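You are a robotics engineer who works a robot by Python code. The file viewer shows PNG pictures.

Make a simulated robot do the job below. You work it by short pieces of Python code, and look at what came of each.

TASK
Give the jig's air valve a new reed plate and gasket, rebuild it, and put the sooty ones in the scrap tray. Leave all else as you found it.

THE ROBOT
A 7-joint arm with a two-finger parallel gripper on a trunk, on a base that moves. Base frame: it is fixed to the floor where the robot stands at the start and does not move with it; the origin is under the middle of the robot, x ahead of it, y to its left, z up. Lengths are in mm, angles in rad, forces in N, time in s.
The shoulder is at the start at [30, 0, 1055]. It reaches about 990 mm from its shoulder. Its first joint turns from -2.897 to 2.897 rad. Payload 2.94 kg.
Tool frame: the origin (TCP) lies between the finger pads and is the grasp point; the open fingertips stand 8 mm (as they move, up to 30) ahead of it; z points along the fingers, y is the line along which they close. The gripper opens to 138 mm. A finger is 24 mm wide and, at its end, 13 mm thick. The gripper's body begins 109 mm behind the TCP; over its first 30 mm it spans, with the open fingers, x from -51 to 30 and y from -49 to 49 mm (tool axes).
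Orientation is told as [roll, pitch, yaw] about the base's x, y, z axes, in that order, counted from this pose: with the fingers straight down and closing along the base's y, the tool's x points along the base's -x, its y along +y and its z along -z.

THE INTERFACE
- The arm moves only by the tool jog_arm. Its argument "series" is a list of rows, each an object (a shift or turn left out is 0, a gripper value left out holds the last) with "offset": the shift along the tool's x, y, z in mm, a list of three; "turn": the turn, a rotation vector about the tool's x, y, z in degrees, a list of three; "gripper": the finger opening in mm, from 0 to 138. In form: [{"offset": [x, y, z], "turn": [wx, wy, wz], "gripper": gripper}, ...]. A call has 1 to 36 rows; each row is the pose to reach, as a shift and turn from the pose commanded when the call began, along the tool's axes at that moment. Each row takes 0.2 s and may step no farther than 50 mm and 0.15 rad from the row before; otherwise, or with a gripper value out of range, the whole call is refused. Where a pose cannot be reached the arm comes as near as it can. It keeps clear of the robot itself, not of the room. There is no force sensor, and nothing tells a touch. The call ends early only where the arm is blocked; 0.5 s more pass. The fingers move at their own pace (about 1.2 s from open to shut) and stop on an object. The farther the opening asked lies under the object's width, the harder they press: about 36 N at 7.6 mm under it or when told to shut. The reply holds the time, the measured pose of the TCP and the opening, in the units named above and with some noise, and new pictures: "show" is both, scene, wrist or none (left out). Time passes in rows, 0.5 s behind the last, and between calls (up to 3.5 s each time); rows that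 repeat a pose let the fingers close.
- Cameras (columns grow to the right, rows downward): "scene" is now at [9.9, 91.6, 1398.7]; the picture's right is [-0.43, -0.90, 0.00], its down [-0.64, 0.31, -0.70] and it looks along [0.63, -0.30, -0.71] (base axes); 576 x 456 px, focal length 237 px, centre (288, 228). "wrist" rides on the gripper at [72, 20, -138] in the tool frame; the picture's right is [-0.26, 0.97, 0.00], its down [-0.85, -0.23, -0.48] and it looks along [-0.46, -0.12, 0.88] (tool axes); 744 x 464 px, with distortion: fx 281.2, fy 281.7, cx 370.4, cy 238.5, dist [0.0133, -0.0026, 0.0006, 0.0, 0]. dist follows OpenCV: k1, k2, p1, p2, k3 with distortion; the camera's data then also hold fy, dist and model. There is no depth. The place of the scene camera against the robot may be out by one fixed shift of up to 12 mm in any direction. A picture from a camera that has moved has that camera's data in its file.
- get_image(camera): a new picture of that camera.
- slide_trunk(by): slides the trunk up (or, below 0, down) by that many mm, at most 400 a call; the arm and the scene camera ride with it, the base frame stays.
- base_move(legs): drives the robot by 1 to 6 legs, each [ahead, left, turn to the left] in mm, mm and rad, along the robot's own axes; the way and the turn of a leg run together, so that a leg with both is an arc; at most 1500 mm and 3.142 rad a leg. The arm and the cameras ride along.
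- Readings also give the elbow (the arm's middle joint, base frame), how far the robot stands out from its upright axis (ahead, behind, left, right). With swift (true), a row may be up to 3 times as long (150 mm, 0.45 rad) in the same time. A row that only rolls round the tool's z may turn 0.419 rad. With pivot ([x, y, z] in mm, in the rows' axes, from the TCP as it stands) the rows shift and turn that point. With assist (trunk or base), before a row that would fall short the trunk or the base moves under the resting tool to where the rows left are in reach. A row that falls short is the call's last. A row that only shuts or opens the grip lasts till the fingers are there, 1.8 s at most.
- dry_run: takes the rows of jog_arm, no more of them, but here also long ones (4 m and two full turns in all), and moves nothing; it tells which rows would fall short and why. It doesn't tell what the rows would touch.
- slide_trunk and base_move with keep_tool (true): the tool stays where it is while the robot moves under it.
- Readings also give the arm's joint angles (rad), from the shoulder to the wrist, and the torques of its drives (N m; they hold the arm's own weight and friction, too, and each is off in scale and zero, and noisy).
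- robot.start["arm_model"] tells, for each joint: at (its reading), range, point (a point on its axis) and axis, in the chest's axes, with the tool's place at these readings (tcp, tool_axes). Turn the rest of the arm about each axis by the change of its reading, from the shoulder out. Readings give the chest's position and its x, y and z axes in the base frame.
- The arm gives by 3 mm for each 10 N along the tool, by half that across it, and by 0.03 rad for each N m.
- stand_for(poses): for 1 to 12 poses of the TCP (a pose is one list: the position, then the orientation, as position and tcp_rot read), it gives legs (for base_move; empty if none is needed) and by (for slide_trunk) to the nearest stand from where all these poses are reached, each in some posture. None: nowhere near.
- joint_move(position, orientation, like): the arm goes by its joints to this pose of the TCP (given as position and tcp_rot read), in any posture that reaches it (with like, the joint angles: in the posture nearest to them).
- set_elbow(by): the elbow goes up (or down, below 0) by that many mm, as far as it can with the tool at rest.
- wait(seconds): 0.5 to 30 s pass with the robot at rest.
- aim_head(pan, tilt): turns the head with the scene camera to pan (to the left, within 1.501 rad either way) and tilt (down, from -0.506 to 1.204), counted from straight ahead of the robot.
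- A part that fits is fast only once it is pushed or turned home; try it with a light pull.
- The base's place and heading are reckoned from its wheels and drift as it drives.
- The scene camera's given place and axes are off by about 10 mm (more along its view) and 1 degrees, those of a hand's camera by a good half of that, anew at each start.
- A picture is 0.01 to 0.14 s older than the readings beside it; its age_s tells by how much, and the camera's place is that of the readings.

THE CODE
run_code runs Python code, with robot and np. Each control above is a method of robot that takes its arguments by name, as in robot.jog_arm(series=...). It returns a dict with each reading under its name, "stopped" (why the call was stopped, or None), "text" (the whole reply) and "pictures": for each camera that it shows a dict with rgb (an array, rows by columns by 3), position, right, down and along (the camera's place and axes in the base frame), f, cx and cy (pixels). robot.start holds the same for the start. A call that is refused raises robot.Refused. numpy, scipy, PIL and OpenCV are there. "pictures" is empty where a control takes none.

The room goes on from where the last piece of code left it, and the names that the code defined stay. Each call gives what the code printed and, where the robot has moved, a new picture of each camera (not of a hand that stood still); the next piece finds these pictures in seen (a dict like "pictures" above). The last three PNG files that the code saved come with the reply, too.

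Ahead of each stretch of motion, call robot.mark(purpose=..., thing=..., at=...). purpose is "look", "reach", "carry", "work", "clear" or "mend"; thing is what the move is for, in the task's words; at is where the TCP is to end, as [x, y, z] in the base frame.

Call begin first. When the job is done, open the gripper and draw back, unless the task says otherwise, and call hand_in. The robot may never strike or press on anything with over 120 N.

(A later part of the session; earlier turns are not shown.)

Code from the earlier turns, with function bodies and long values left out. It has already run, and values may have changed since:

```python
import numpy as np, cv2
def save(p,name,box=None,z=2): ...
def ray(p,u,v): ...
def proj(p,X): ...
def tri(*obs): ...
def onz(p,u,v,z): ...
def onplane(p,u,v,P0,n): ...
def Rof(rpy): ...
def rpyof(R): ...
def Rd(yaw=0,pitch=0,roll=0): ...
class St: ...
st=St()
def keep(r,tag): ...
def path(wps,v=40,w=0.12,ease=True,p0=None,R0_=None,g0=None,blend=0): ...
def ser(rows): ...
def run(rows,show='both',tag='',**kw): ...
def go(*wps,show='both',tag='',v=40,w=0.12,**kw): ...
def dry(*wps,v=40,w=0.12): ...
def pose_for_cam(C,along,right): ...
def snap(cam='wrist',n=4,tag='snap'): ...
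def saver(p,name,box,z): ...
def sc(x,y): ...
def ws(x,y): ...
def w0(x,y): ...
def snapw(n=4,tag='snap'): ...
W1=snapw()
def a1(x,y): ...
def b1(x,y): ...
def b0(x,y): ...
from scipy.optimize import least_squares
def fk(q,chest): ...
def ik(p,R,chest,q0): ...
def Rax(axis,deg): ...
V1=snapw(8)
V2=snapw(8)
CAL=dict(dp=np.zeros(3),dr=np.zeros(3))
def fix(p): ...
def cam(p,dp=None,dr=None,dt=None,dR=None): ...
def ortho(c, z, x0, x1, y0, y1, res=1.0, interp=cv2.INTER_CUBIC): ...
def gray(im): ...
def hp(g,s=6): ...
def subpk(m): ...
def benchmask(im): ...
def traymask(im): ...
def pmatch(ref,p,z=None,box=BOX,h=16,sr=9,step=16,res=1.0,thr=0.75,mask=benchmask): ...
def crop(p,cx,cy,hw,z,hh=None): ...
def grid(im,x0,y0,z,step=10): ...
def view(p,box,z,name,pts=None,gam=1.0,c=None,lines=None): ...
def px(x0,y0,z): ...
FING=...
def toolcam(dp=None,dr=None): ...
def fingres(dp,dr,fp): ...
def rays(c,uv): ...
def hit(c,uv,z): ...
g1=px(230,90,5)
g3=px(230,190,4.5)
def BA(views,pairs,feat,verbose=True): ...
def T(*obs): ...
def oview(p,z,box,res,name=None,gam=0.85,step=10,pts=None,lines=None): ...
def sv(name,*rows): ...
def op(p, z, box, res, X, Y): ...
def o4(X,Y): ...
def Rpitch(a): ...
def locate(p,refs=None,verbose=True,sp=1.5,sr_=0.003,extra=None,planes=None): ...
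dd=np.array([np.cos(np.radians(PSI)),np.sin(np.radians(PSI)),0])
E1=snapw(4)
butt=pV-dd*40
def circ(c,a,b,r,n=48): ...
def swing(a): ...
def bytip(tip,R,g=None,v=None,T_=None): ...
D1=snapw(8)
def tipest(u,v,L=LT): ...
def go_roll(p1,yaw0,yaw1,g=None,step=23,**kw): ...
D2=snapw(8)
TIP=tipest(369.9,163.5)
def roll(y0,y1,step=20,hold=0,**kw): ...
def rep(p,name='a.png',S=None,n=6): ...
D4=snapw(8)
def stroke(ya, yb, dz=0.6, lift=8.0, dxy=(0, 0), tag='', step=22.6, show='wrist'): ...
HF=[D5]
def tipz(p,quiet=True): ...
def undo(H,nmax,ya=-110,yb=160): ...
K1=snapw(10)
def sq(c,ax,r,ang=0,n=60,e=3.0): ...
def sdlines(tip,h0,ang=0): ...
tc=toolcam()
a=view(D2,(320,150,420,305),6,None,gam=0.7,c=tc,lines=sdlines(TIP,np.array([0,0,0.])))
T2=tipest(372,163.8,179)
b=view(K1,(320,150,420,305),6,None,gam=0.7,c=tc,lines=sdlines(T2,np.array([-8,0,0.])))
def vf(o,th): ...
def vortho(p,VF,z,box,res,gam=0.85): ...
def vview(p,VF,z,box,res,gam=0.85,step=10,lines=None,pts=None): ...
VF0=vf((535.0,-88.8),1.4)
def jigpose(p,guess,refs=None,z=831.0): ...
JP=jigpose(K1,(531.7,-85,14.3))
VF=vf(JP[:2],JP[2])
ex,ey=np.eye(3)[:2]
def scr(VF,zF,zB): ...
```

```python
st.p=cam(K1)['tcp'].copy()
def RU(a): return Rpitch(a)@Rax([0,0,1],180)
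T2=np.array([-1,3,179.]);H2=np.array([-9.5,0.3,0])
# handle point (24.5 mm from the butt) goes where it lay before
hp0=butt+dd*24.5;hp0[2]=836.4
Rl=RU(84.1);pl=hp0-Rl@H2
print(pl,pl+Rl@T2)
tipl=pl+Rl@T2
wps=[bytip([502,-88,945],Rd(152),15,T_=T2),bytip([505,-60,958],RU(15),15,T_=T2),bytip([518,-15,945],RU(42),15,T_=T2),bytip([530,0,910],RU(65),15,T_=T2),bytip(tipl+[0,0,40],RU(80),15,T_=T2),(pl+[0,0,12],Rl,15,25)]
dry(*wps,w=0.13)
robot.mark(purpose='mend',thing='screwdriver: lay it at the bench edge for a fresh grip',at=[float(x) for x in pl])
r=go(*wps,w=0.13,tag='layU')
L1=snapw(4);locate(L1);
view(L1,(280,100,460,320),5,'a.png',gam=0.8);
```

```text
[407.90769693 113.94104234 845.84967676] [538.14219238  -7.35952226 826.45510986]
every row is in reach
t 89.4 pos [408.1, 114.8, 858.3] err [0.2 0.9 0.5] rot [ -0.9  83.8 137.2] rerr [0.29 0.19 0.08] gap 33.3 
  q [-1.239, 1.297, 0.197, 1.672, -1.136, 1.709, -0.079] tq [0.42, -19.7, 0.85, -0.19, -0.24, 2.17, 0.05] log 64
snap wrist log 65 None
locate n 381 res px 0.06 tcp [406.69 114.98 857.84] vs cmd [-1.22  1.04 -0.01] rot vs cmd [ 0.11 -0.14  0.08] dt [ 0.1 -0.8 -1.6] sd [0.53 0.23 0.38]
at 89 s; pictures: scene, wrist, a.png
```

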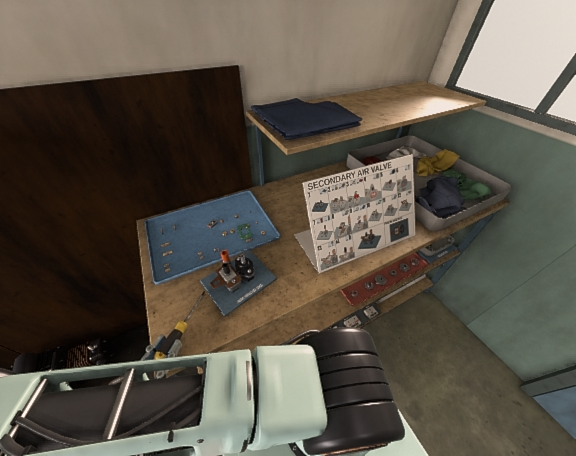

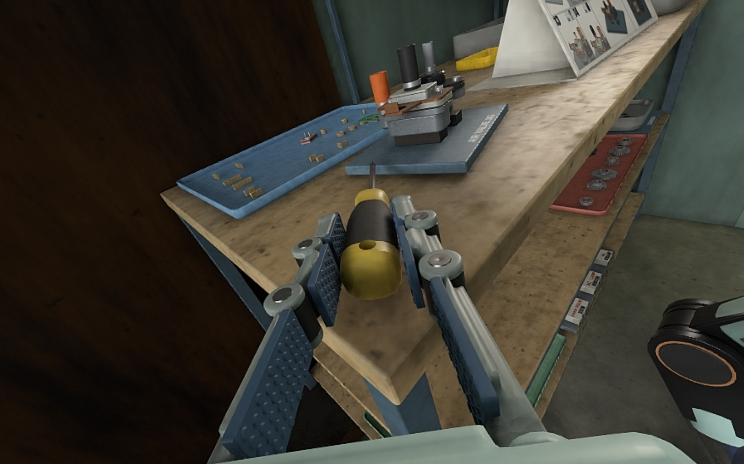

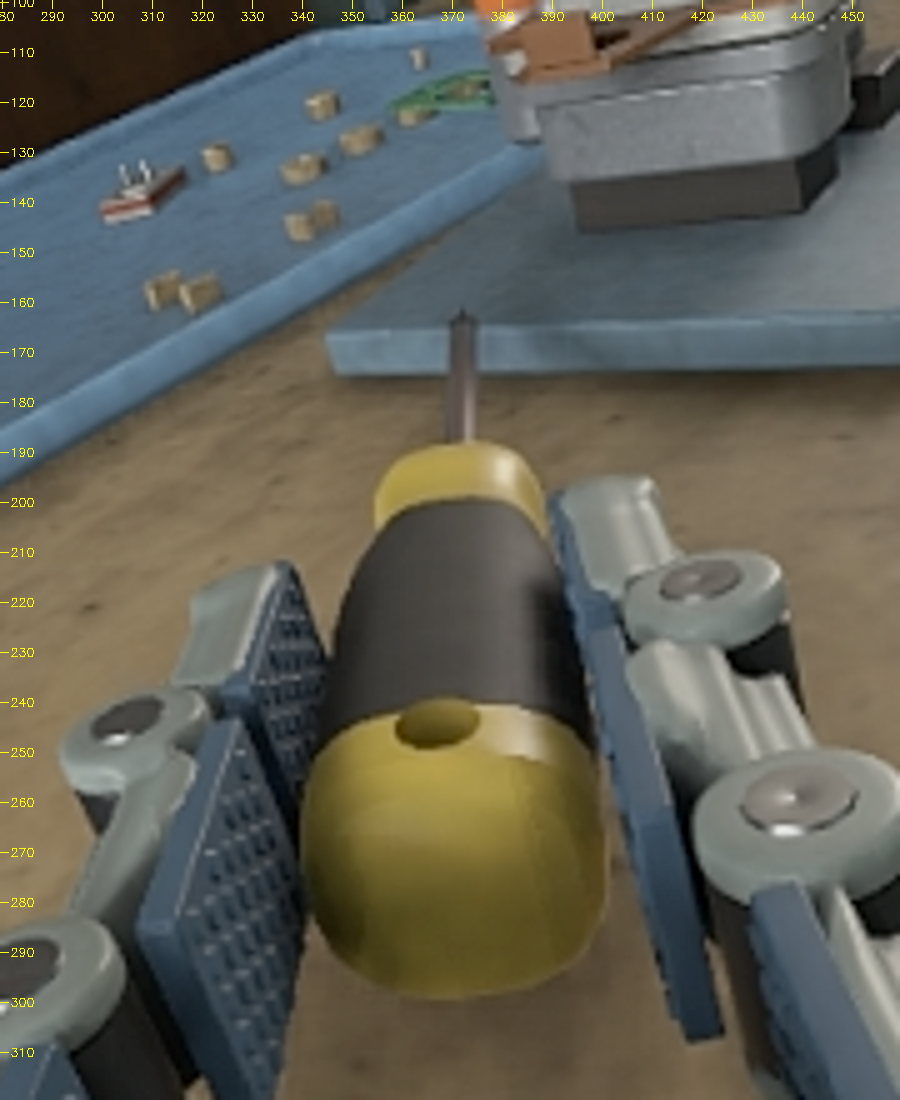

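```python
st.p=cam(L1)['tcp'].copy()
pl2=st.p+[0,0,-12.3]-dd*3
r=go((pl2+[0,0,3],Rl,15,10),(pl2,Rl,15),(pl2,Rl,15),(pl2,Rl,46),tag='laid')
L2=snapw(4);c=locate(L2)
view(L2,(280,100,460,320),5,'a.png',gam=0.8);
RF=Rd(JP[2])
pF=VF(-37.4,0,935)
wps=[(st.p+[0,0,25],Rl,46,25),(st.p+[5,-5,70],RU(75),30),(np.array([440,70,965]),RU(45),20),(np.array([470,10,985]),Rd(110)@Rax([0,1,0],15),20),(np.array([490,-70,975]),Rd(50),20),(pF,RF,20)]
dry(*wps,w=0.14)
print(RU(45)[:,2],(Rd(110)@Rax([0,1,0],15))[:,2])
```

```text
t 90.4 pos [405.3, 117.6, 846.6] err [0.8 0.6 1.1] rot [ -2.3  84.1 135.8] rerr [ 0.16 -0.17  0.13] gap 46.1 
  q [-1.248, 1.333, 0.192, 1.634, -1.134, 1.716, -0.077] tq [0.03, -19.05, 0.8, -0.2, -0.15, 1.95, 0.02] log 67
snap wrist log 68 None
locate n 321 res px 0.05 tcp [405.2  117.45 846.87] vs cmd [0.74 0.46 1.33] rot vs cmd [ 0.06 -0.38  0.03] dt [-0.1 -0.1 -1.3] sd [0.6  0.27 0.38]
every row is in reach
[ 0.52548275 -0.47314679 -0.70710678] [ 0.08852133 -0.24321035 -0.96592583]
at 91 s; pictures: scene, wrist, a.png
```

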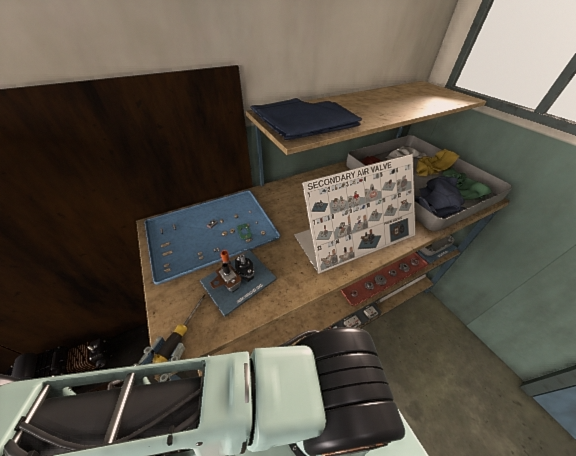

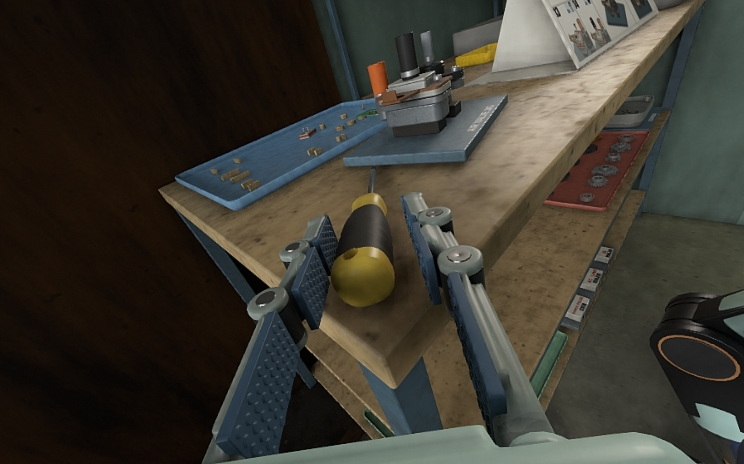

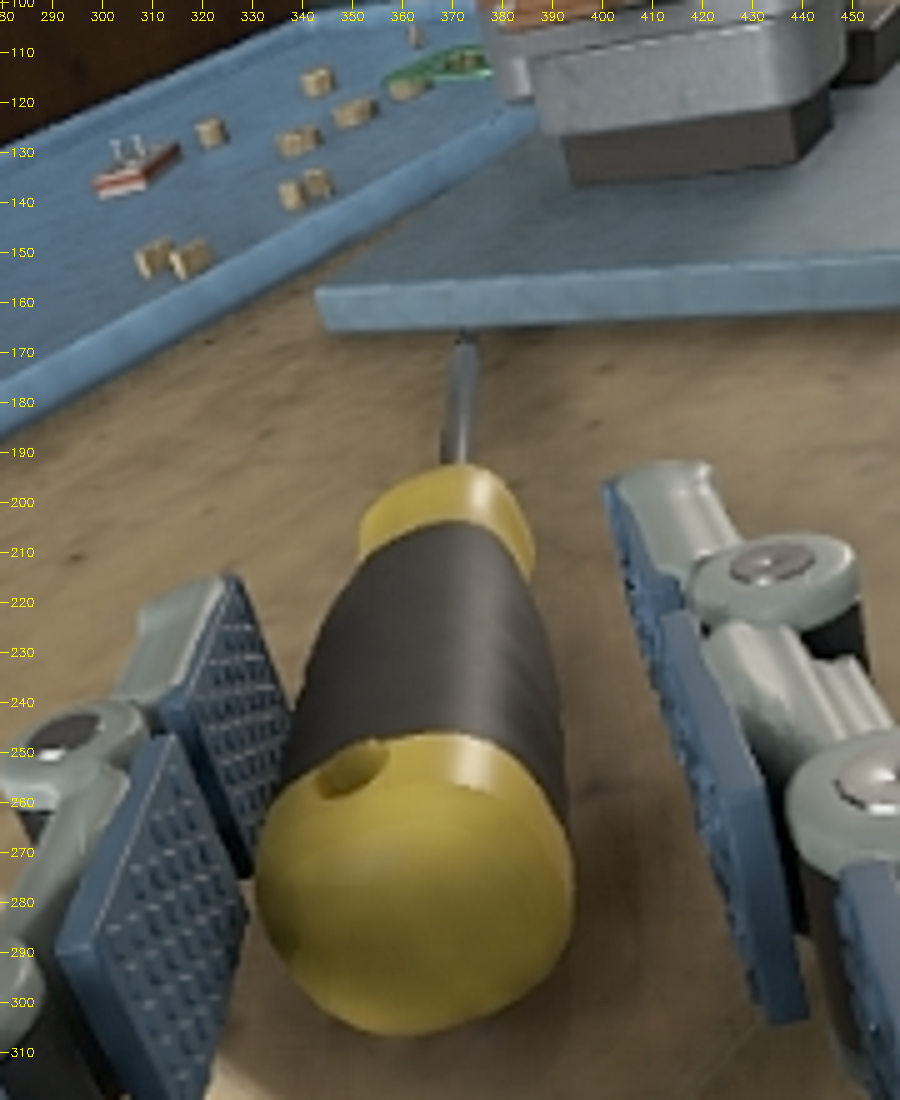

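```python
st.p=c['tcp'].copy()
wps=[(st.p+[0,0,25],Rl,46,25),(st.p+[5,-5,70],RU(75),46),(np.array([440,70,965]),RU(45),20),(np.array([470,10,985]),Rd(110)@Rax([0,1,0],15),20),(np.array([490,-70,975]),Rd(50),20),(pF,RF,20)]
robot.mark(purpose='reach',thing='near cover screw',at=[float(x) for x in VF(-37.4,0,912)])
r=go(*wps,w=0.14,tag='overF2')
A1=snapw(10);locate(A1);JP=jigpose(A1,JP);VF=vf(JP[:2],JP[2])
view(A1,(310,150,450,290),8,'a.png',gam=0.8);
sv('b.png',vview(A1,VF,883,(-50,45,-40,40),9,lines=scr(VF,888.5,885)))
```

```text
t 96.1 pos [497.1, -95.8, 933.2] err [ 1.2 -0.7 -1.8] rot [ 0.3  0.1 14.6] rerr [0.26 0.13 0.1 ] gap 19.8 
  q [-0.052, 0.344, 0.11, 2.234, -0.061, 0.567, -0.049] tq [-0.19, -13.51, 1.23, -3.87, 0.01, 0.11, 0.04] log 70
snap wrist log 71 None
locate n 1698 res px 0.05 tcp [495.02 -96.3  933.2 ] vs cmd [-0.91 -1.2  -1.8 ] rot vs cmd [0.23 0.23 0.28] dt [ 0.3 -1.3 -0.1] sd [0.12 0.14 0.13]
jig [532.55 -85.8   14.53] 82 0.1
at 96 s; pictures: scene, wrist, a.png, b.png
```

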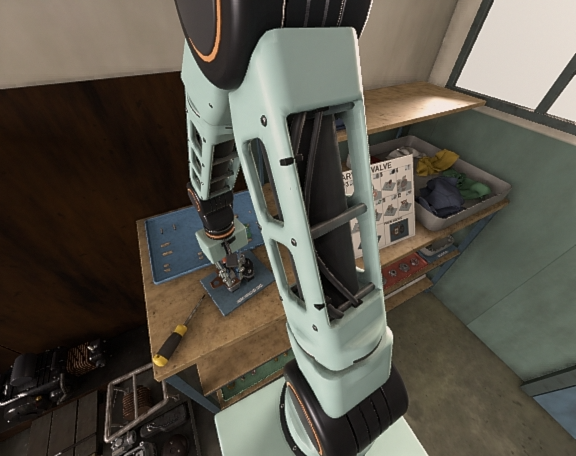

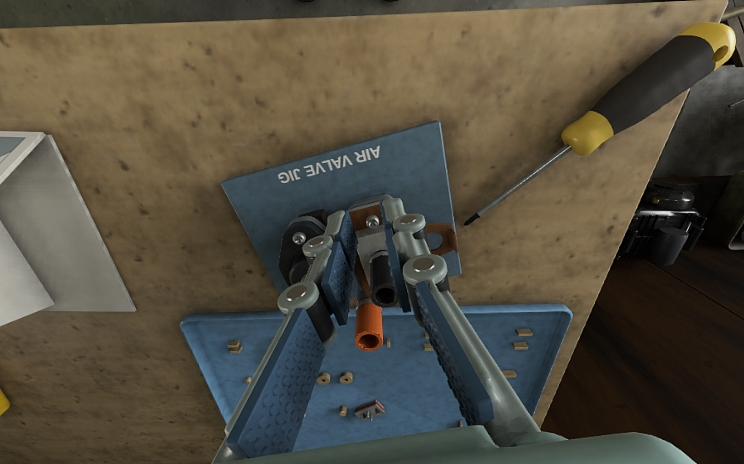

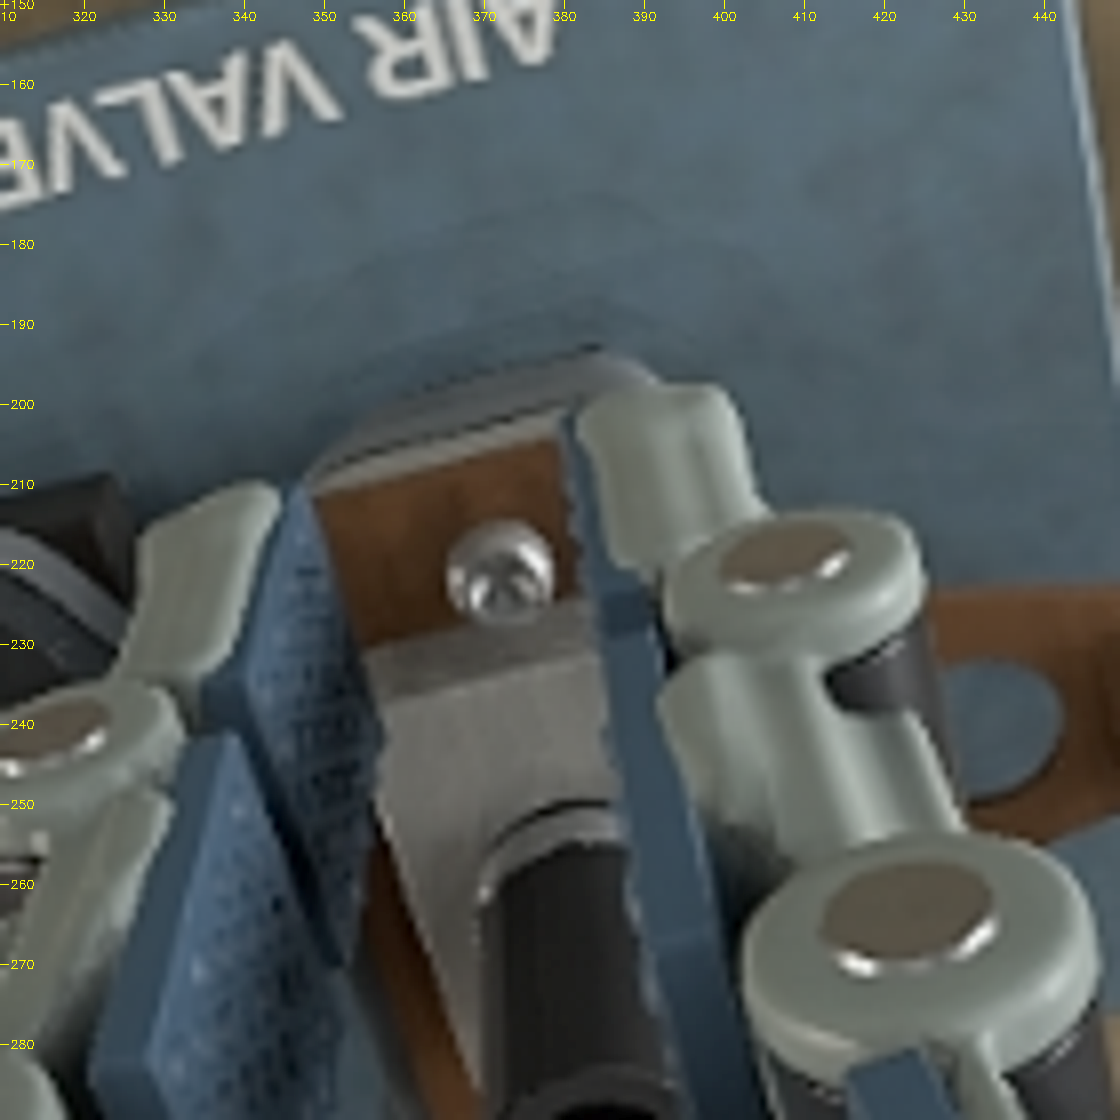

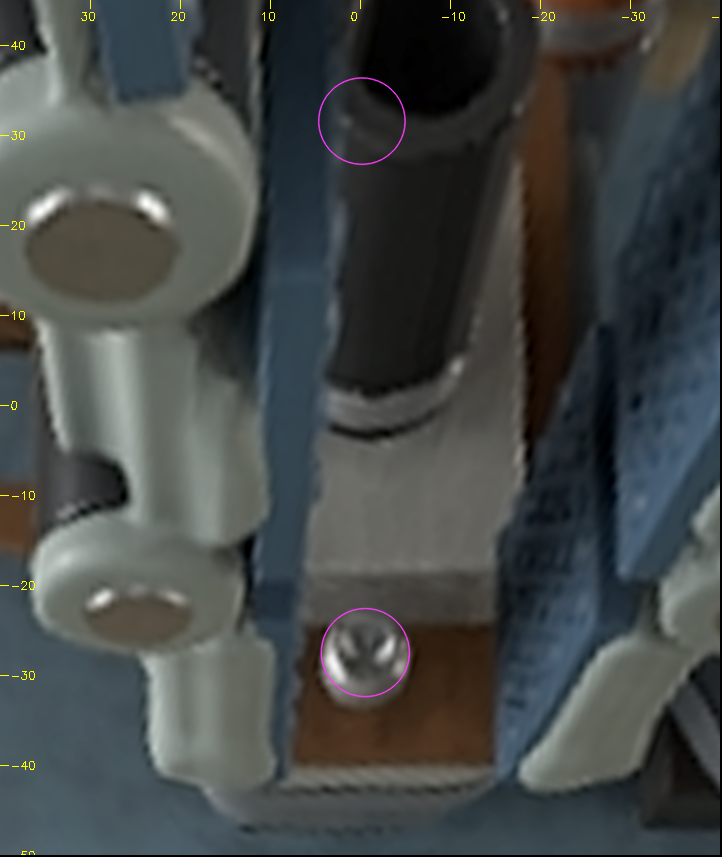

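```python
tc=toolcam()
def discs(uvL,uvR,gap):
    fp=CAL['fp']
    def f(x): return np.r_[proj(tc,[fp[3],-x[0]+x[2],x[1]])[0]-uvL,proj(tc,[fp[3],x[0]+x[2],x[1]])[0]-uvR]
    s_=least_squares(f,[20,-10,0]);print('gap',gap,'disc half-span - gap/2',(s_.x[0]-gap/2).round(2),'tip z',(s_.x[1]+fp[5]).round(2),'y off',s_.x[2].round(2),s_.fun.round(2))
view(A1,(295,190,435,280),9,'a.png',gam=0.7);
view(E1,(280,185,450,280),8,'b.png',gam=0.7);
for g,o in FING: discs(o[-2][3],o[-1][3],g)
```

```text
gap 69.6 disc half-span - gap/2 13.91 tip z 25.84 y off -0.11 [ 0.01  0.03 -0.01 -0.03]
gap 47.6 disc half-span - gap/2 13.73 tip z 27.17 y off 0.02 [-0.04 -0.16  0.04  0.15]
gap 137.8 disc half-span - gap/2 13.78 tip z 6.42 y off 0.06 [ 0.02  0.09 -0.02 -0.07]
at 96 s; pictures: a.png, b.png
```

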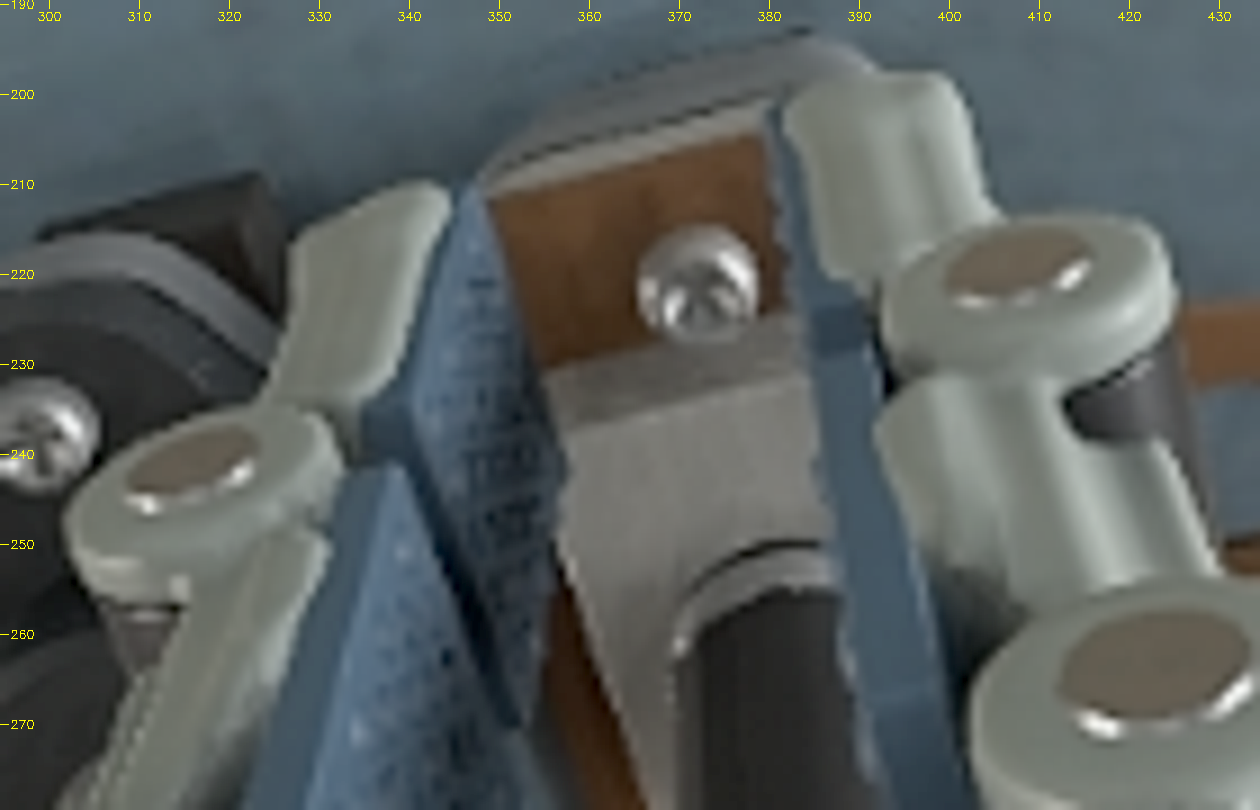

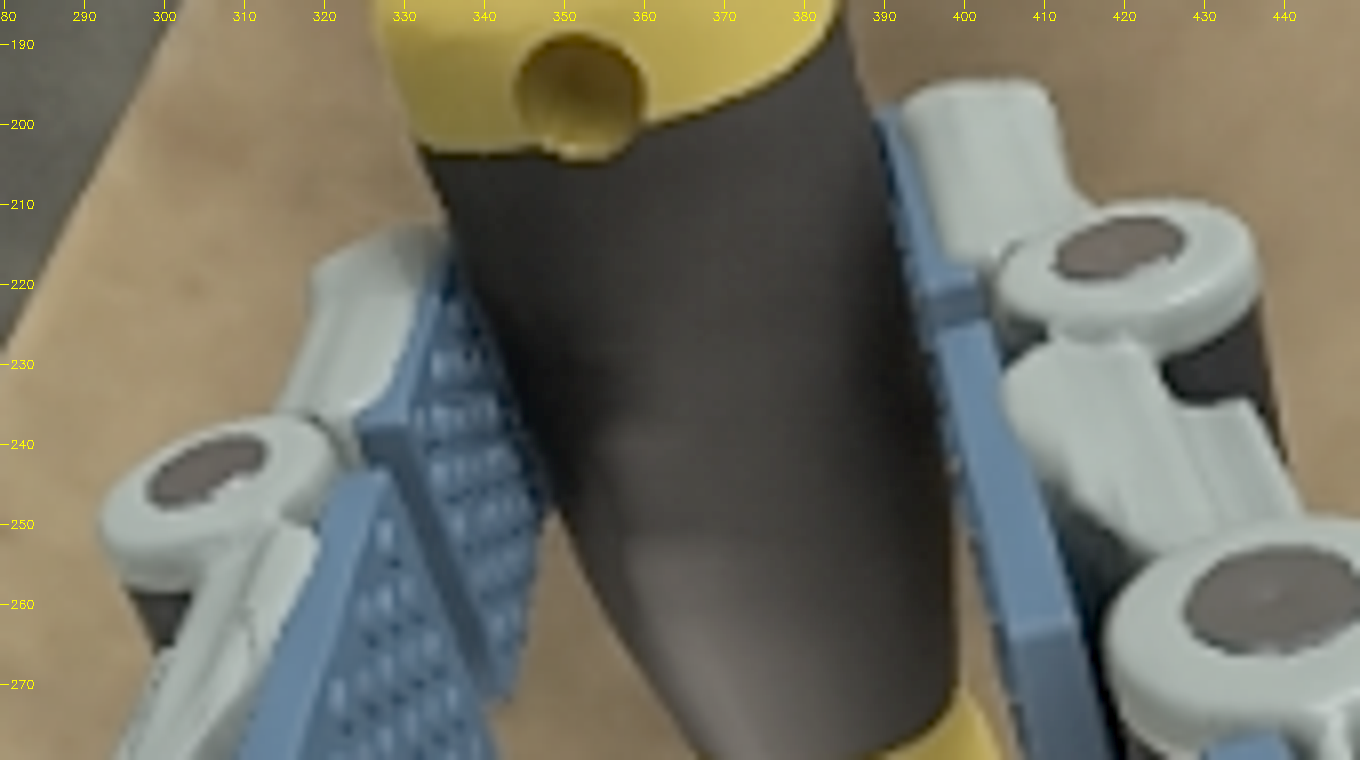

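```python
f=px(295,190,9);discs(f(193,465),f(1018,263),19.8)
print('tip corners',[tipest(*f(*uv),27.0).round(1) for uv in ((478,187),(570,470),(763,103))])
f=px(280,185,8);discs(f(205,470),f(1120,248),32.8)
print('bracket corner heights')
bx=(-45,45,-30,30)
def vp(p,VF,z,box,res,X,Y): return tuple(proj(cam(p),VF(box[1]-Y/res,box[3]-X/res,z))[0])
def tov(VF,P):
    O=VF(0,0,0);ea=VF(1,0,0)-O;eb=VF(0,1,0)-O;P=np.array(P,float)-O;return np.array([P@ea,P@eb,P[2]])
print(T((V1,g1(947,482)),(W1,g3(968,307)),(D1,px(310,100,9)(880,354))))
print('cam A1',tov(VF,cam(A1)['position']),'tcp',tov(VF,cam(A1)['tcp']))
```

```text
gap 19.8 disc half-span - gap/2 13.89 tip z 26.62 y off 0.1 [-0.03 -0.13  0.03  0.12]
tip corners [array([ 11. , -10.2,  27. ]), array([-12.1, -10.3,  27. ]), array([11.9, 10.3, 27. ])]
gap 32.8 disc half-span - gap/2 13.35 tip z 27.11 y off 0.09 [-0.01 -0.02  0.01  0.02]
bracket corner heights
(array([534.1, -49.7, 881.3]), [0.2, 0.1, 0.1])
cam A1 [-111.59048147   19.42706879 1068.59624287] tcp [-3.89648491e+01 -7.60738616e-01  9.33200751e+02]
at 96 s; pictures: none, as the robot has not moved
```

```python
def zt(g): return -40.8+np.sqrt(68.1**2-(g/2-19.7)**2)
st.p=cam(A1)['tcp'].copy();RF=Rd(JP[2])
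pg=VF(-37.5,0,910.0)
r=go((pg+[0,0,8],RF,20,15),(pg,RF,20,8),(pg,RF,20),(pg,RF,4),tag='gripF')
A2=snapw(6);locate(A2)
robot.mark(purpose='work',thing='near cover screw: pull it out',at=[float(x) for x in pg+[0,0,3]])
r=go((pg+[0,0,3],RF,4,1.5),tag='pullF')
A3=snapw(6);locate(A3)
sv('a.png',[view(p,(335,180,415,260),8,None,gam=0.7) for p in (A2,A3)])
```

```text
t 97.7 pos [496.7, -94.9, 911.9] err [0.5 0.3 1.9] rot [ 0.1 -0.2 14.7] rerr [ 0.17 -0.19  0.2 ] gap 8.8 
  q [-0.068, 0.4, 0.099, 2.239, -0.077, 0.503, -0.031] tq [-0.27, -12.08, 0.93, -2.86, -0.02, -0.25, 0.07] log 73
snap wrist log 74 None
locate n 1388 res px 0.07 tcp [496.4  -95.21 911.16] vs cmd [ 0.15 -0.01  1.16] rot vs cmd [0.09 0.03 0.22] dt [ 0.4 -0.7 -0.5] sd [0.1  0.13 0.11]
t 98.5 pos [497.7, -94.3, 913.6] err [1.5 0.9 0.6] rot [ 0.1 -0.2 14.7] rerr [ 0.17 -0.19  0.2 ] gap 8.8 
  q [-0.068, 0.394, 0.099, 2.239, -0.077, 0.508, -0.031] tq [0.66, -13.51, 1.13, -3.44, 0.07, 0.08, -0.02] log 76
snap wrist log 77 None
locate n 1411 res px 0.06 tcp [496.34 -95.12 912.94] vs cmd [ 0.09  0.08 -0.06] rot vs cmd [0.05 0.04 0.24] dt [ 0.2  0.7 -0.8] sd [0.1  0.13 0.11]
at 99 s; pictures: scene, wrist, a.png
```

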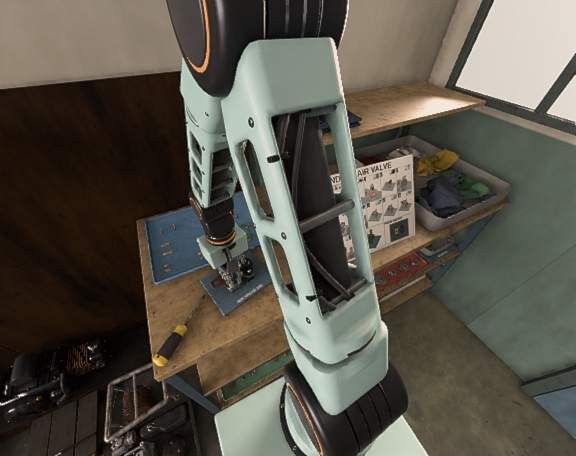

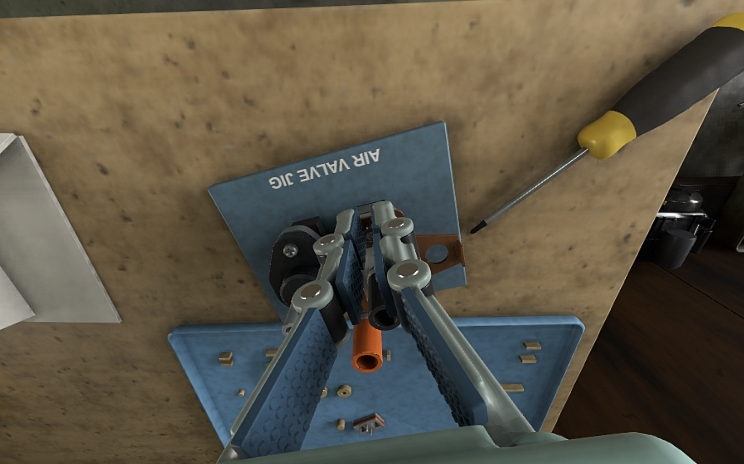

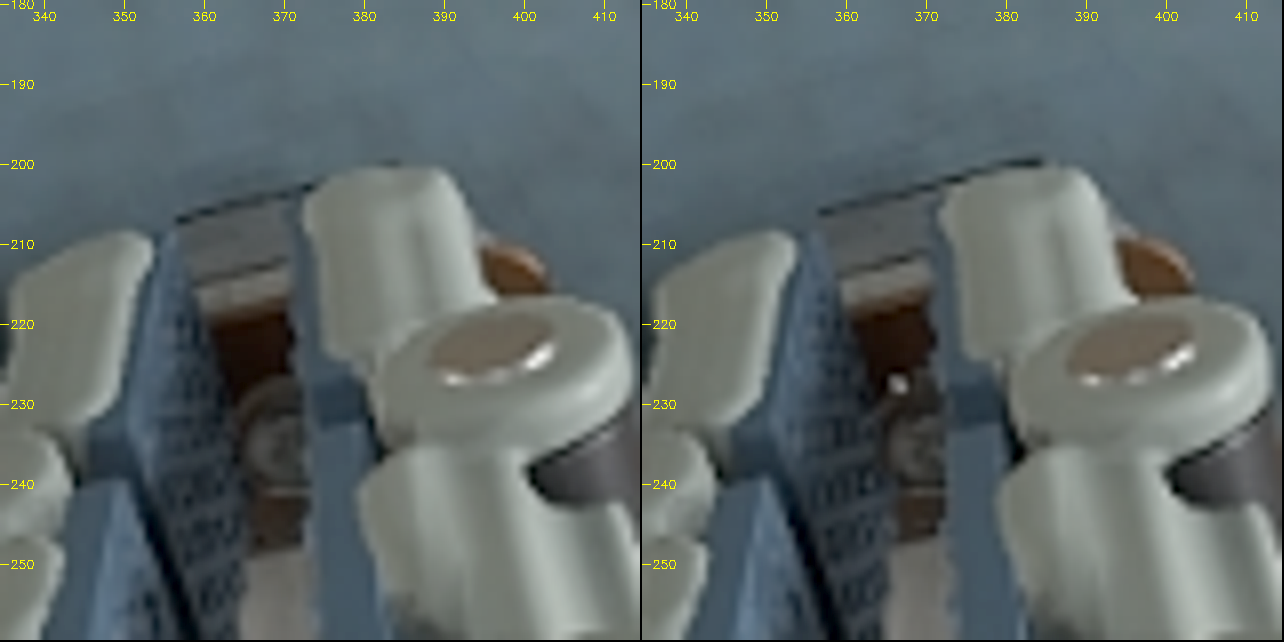

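```python
robot.mark(purpose='carry',thing='near cover screw to its rest in the tray',at=[750,-128,870])
r=go((pg+[0,0,9],RF,4,3),(pg+[0,0,30],RF,4,8),tag='outF')
A4=snapw(8);locate(A4)
sv('a.png',[view(A4,(335,170,415,260),11,None,gam=0.7)])
```

```text
t 99.9 pos [497.1, -95.1, 940.6] err [0.9 0.1 0.6] rot [ 0.1 -0.2 14.7] rerr [ 0.17 -0.19  0.2 ] gap 8.8 
  q [-0.058, 0.328, 0.11, 2.229, -0.061, 0.585, -0.045] tq [0.5, -12.99, 1.19, -4.29, 0.08, 0.11, -0.04] log 79
snap wrist log 80 None
locate n 1667 res px 0.06 tcp [496.66 -94.83 939.51] vs cmd [ 0.41  0.37 -0.49] rot vs cmd [ 0.08 -0.04  0.25] dt [ 0.3 -0.  -0.8] sd [0.12 0.15 0.14]
at 100 s; pictures: scene, wrist, a.png
```

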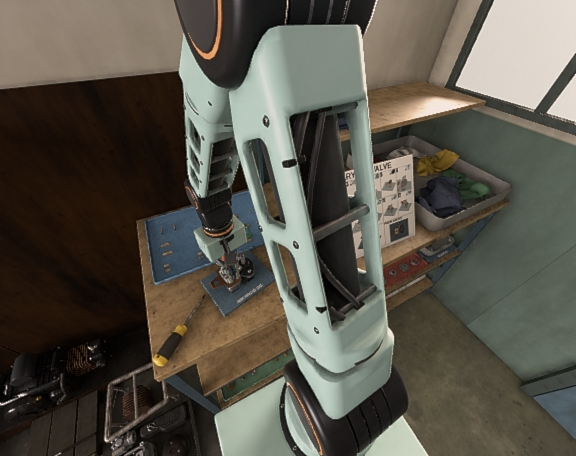

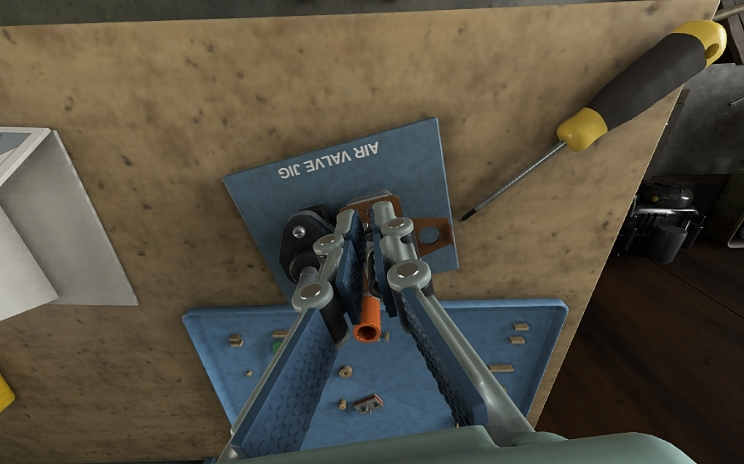

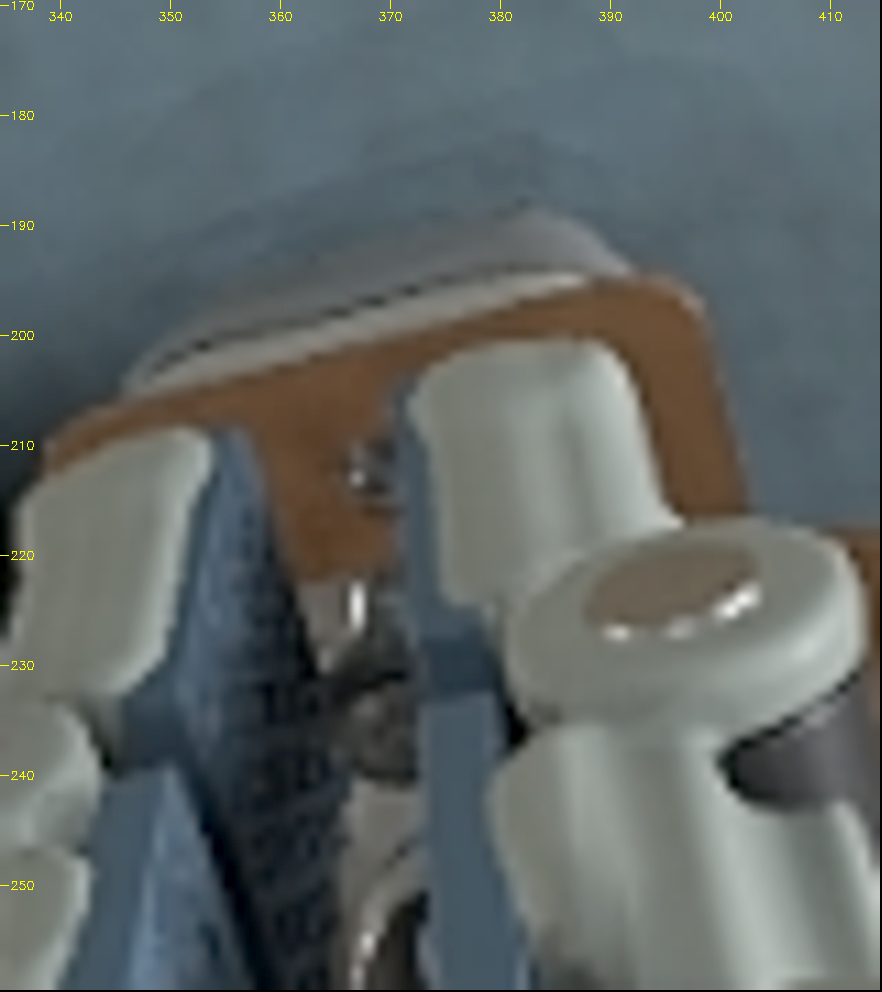

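```python
SCT=np.array([-7.5,0,42.0]);print(proj(tc,[[-7.5,0,z] for z in (22.5,26,38,42,46)]).round(1))
RING1=np.array([757.5,-128.1,829.4]);RING2=np.array([758.1,-158.0,829.4])
st.p=cam(A4)['tcp'].copy()
Rr=Rd(10)
pr=RING1+[0,0,6]-Rr@SCT
r=go((st.p+[0,0,30],RF,4),(st.p+[30,-5,50],RF,4),(np.array([640,-115,975]),Rr,4),(pr+[-15,0,35],Rr,4),(pr,Rr,4,20),tag='overRing')
A5=snapw(10);c=locate(A5)
ez=np.array([0,0,1.])
def shank(c,T_,L=16,r_=2.5):
    t=c['tcp']+c['R']@T_;return [circ(t,ex,ey,r_),circ(t+ez*L,ex,ey,4.75)]
view(A5,(340,195,400,250),16,'a.png',gam=0.7,lines=[circ(RING1,ex,ey,2.7),circ(RING1,ex,ey,8.5)]+shank(c,SCT))
view(A5,(340,195,400,250),16,'b.png',gam=0.7)
print(c['tcp']+c['R']@SCT)
```

```text
[[371.2 235.4]
 [371.1 232.9]
 [371.1 224.8]
 [371.1 222.3]
 [371.1 219.9]]
t 102.3 pos [750.6, -128.8, 879.6] err [0.5 0.6 2.2] rot [ 0.   0.3 10.3] rerr [-0.06  0.34  0.31] gap 8.8 
  q [-0.005, 0.979, 0.061, 1.216, -0.065, 0.953, -0.105] tq [0.6, -23.15, 0.97, -5.49, 0.01, -0.02, 0.07] log 82
snap wrist log 83 None
locate n 669 res px 0.11 tcp [ 751.02 -128.94  878.02] vs cmd [0.91 0.46 0.62] rot vs cmd [-0.12  0.57  0.33] dt [ 0.6  0.4 -1.3] sd [0.09 0.11 0.13]
[ 757.98020869 -127.67897578  835.94879806]
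at 102 s; pictures: scene, wrist, a.png, b.png
```

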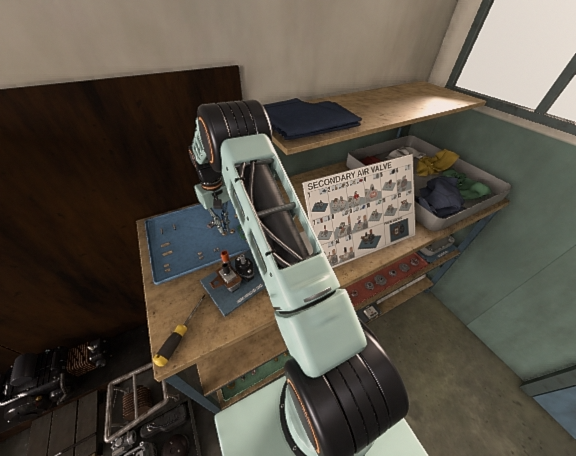

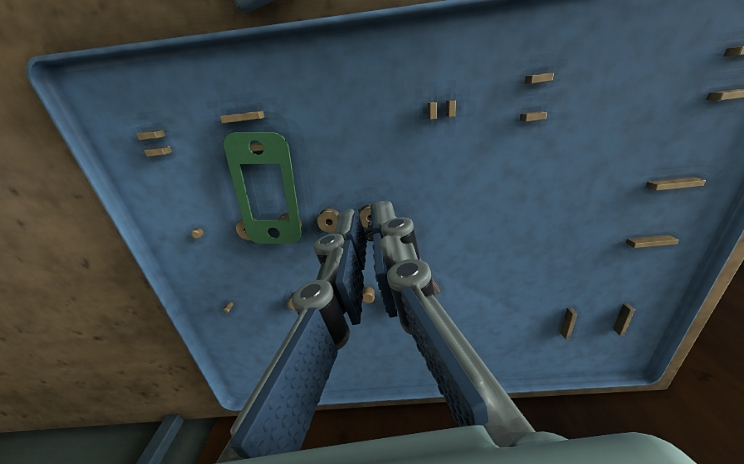

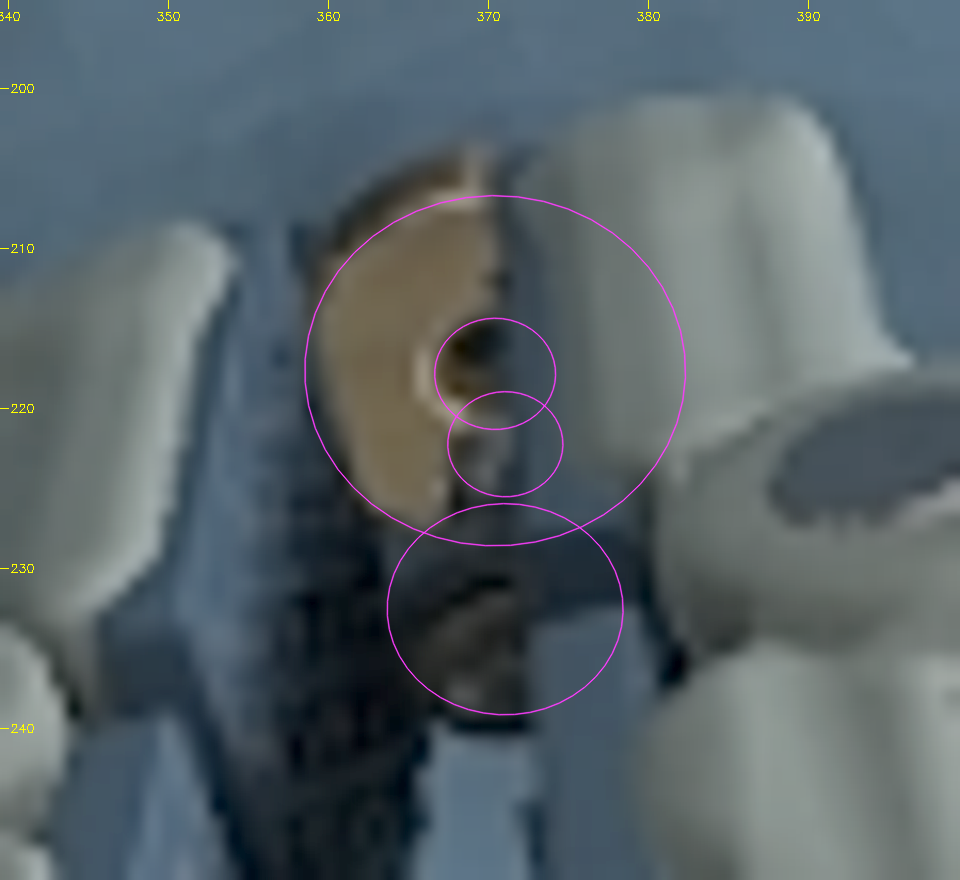

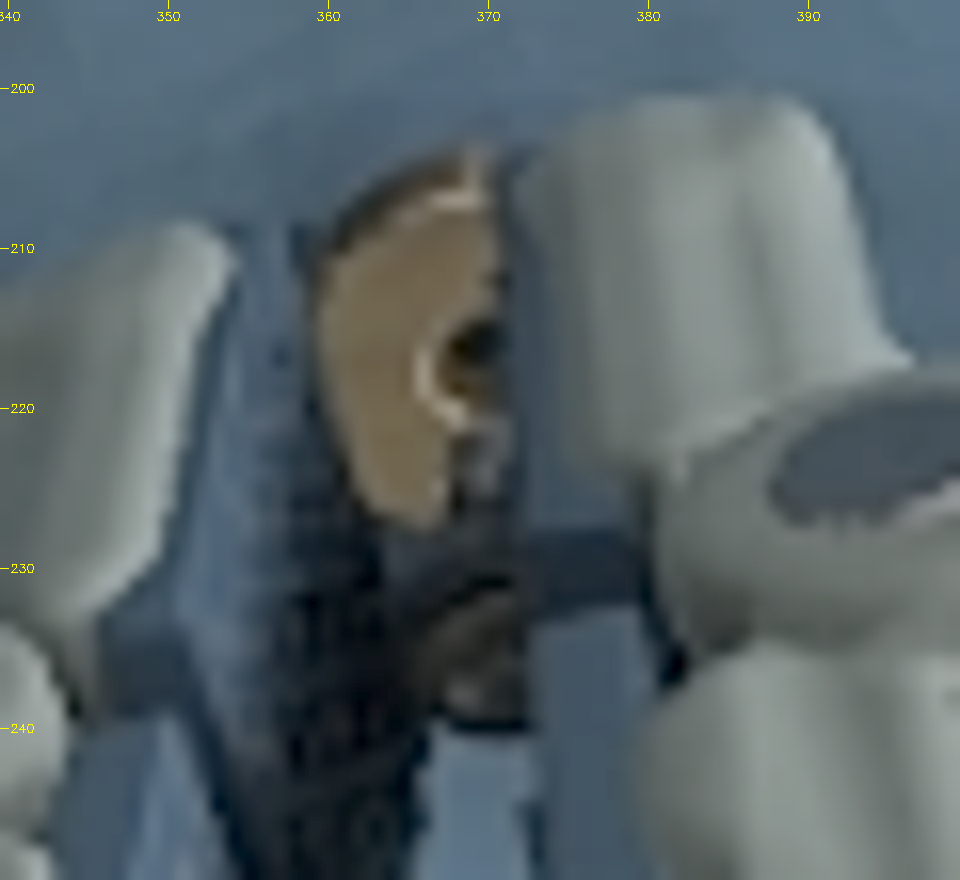

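```python
st.p=c['tcp'].copy();d=RING1-(c['tcp']+c['R']@SCT);d[2]=0;d[0]-=0.2
r=go((st.p+d+[0,0,-4],Rr,4),(st.p+d+[0,0,-10.5],Rr,4,2.5),tag='inRing')
A6=snapw(10);c=locate(A6)
view(A6,(340,195,400,250),16,'b.png',gam=0.7)
print(c['tcp']+c['R']@SCT)
```

```text
t 103.3 pos [749.7, -130.6, 870.3] err [-0.6 -1.2  2.8] rot [-0.1  0.2 10.3] rerr [-0.1   0.22  0.31] gap 8.8 
  q [-0.005, 0.99, 0.061, 1.225, -0.065, 0.932, -0.105] tq [-0.03, -21.77, 1.36, -5.82, 0.02, -0.14, 0.04] log 85
snap wrist log 86 None
locate n 621 res px 0.12 tcp [ 749.72 -129.25  869.44] vs cmd [-0.62  0.11  1.91] rot vs cmd [-0.12  0.32  0.32] dt [1.  1.2 0.4] sd [0.08 0.1  0.12]
[ 756.86645437 -127.99006469  827.39451232]
at 103 s; pictures: scene, wrist, b.png
```

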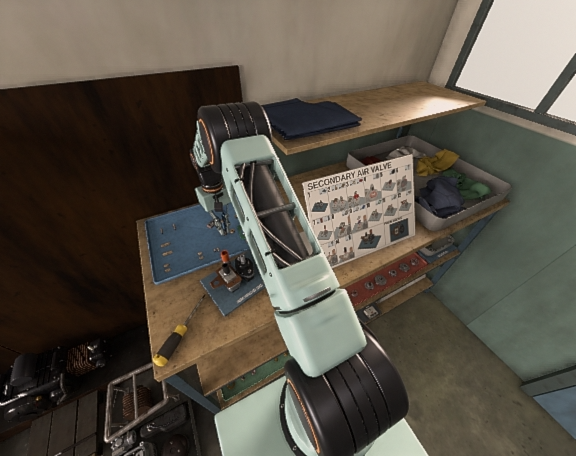

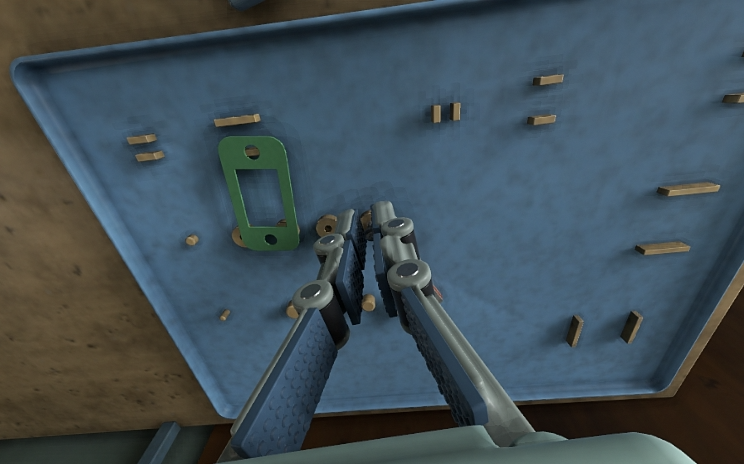

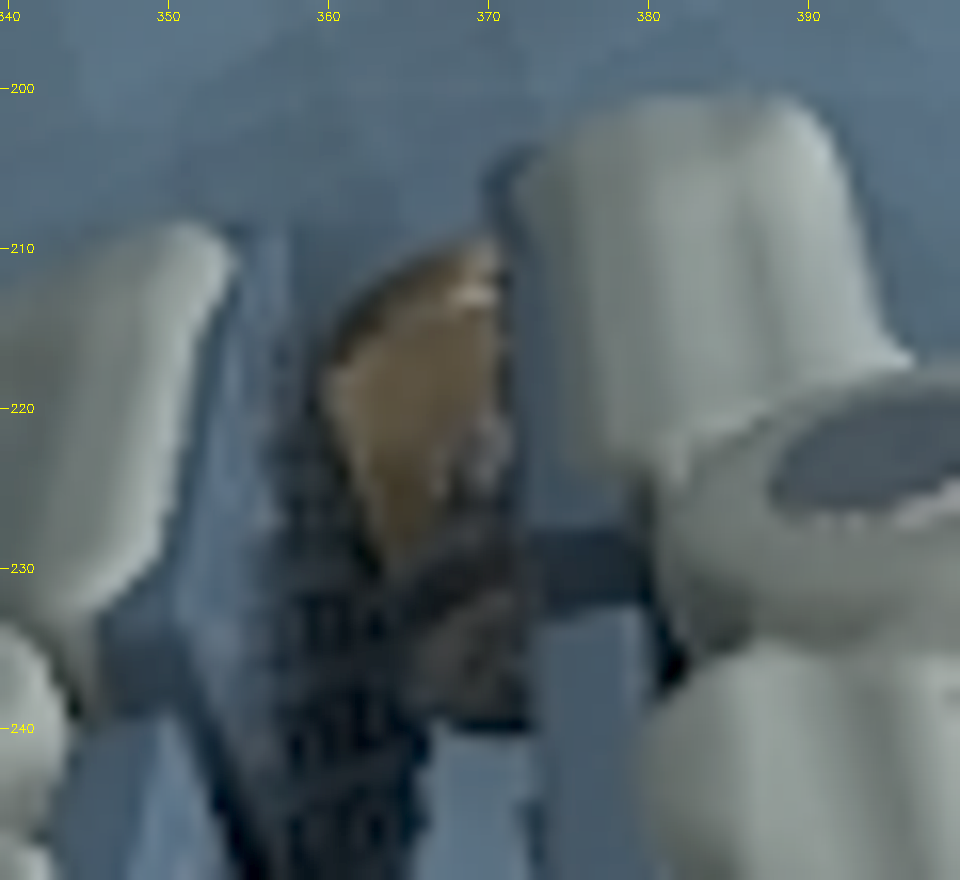

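```python
r=go((st.p+[0.4,0,-4.5],Rr,4,2.3),tag='inRing2')
A7=snapw(10);c=locate(A7)
view(A7,(340,195,400,250),16,'b.png',gam=0.7)
print(c['tcp']+c['R']@SCT)
```

```text
t 104.1 pos [751.4, -130.0, 863.5] err [ 0.7 -0.6  0.5] rot [-0.2  0.1 10.3] rerr [-0.19  0.08  0.26] gap 8.8 
  q [-0.007, 1.0, 0.059, 1.223, -0.066, 0.922, -0.103] tq [0.58, -23.11, 1.66, -5.43, 0.18, 0.46, -0.04] log 88
snap wrist log 89 None
locate n 587 res px 0.11 tcp [ 750.3  -128.98  863.22] vs cmd [-0.45  0.38  0.19] rot vs cmd [-0.2   0.23  0.29] dt [1.7 0.1 0.6] sd [0.08 0.09 0.12]
[ 757.51085895 -127.78161754  821.18323327]
at 104 s; pictures: scene, wrist, b.png
```

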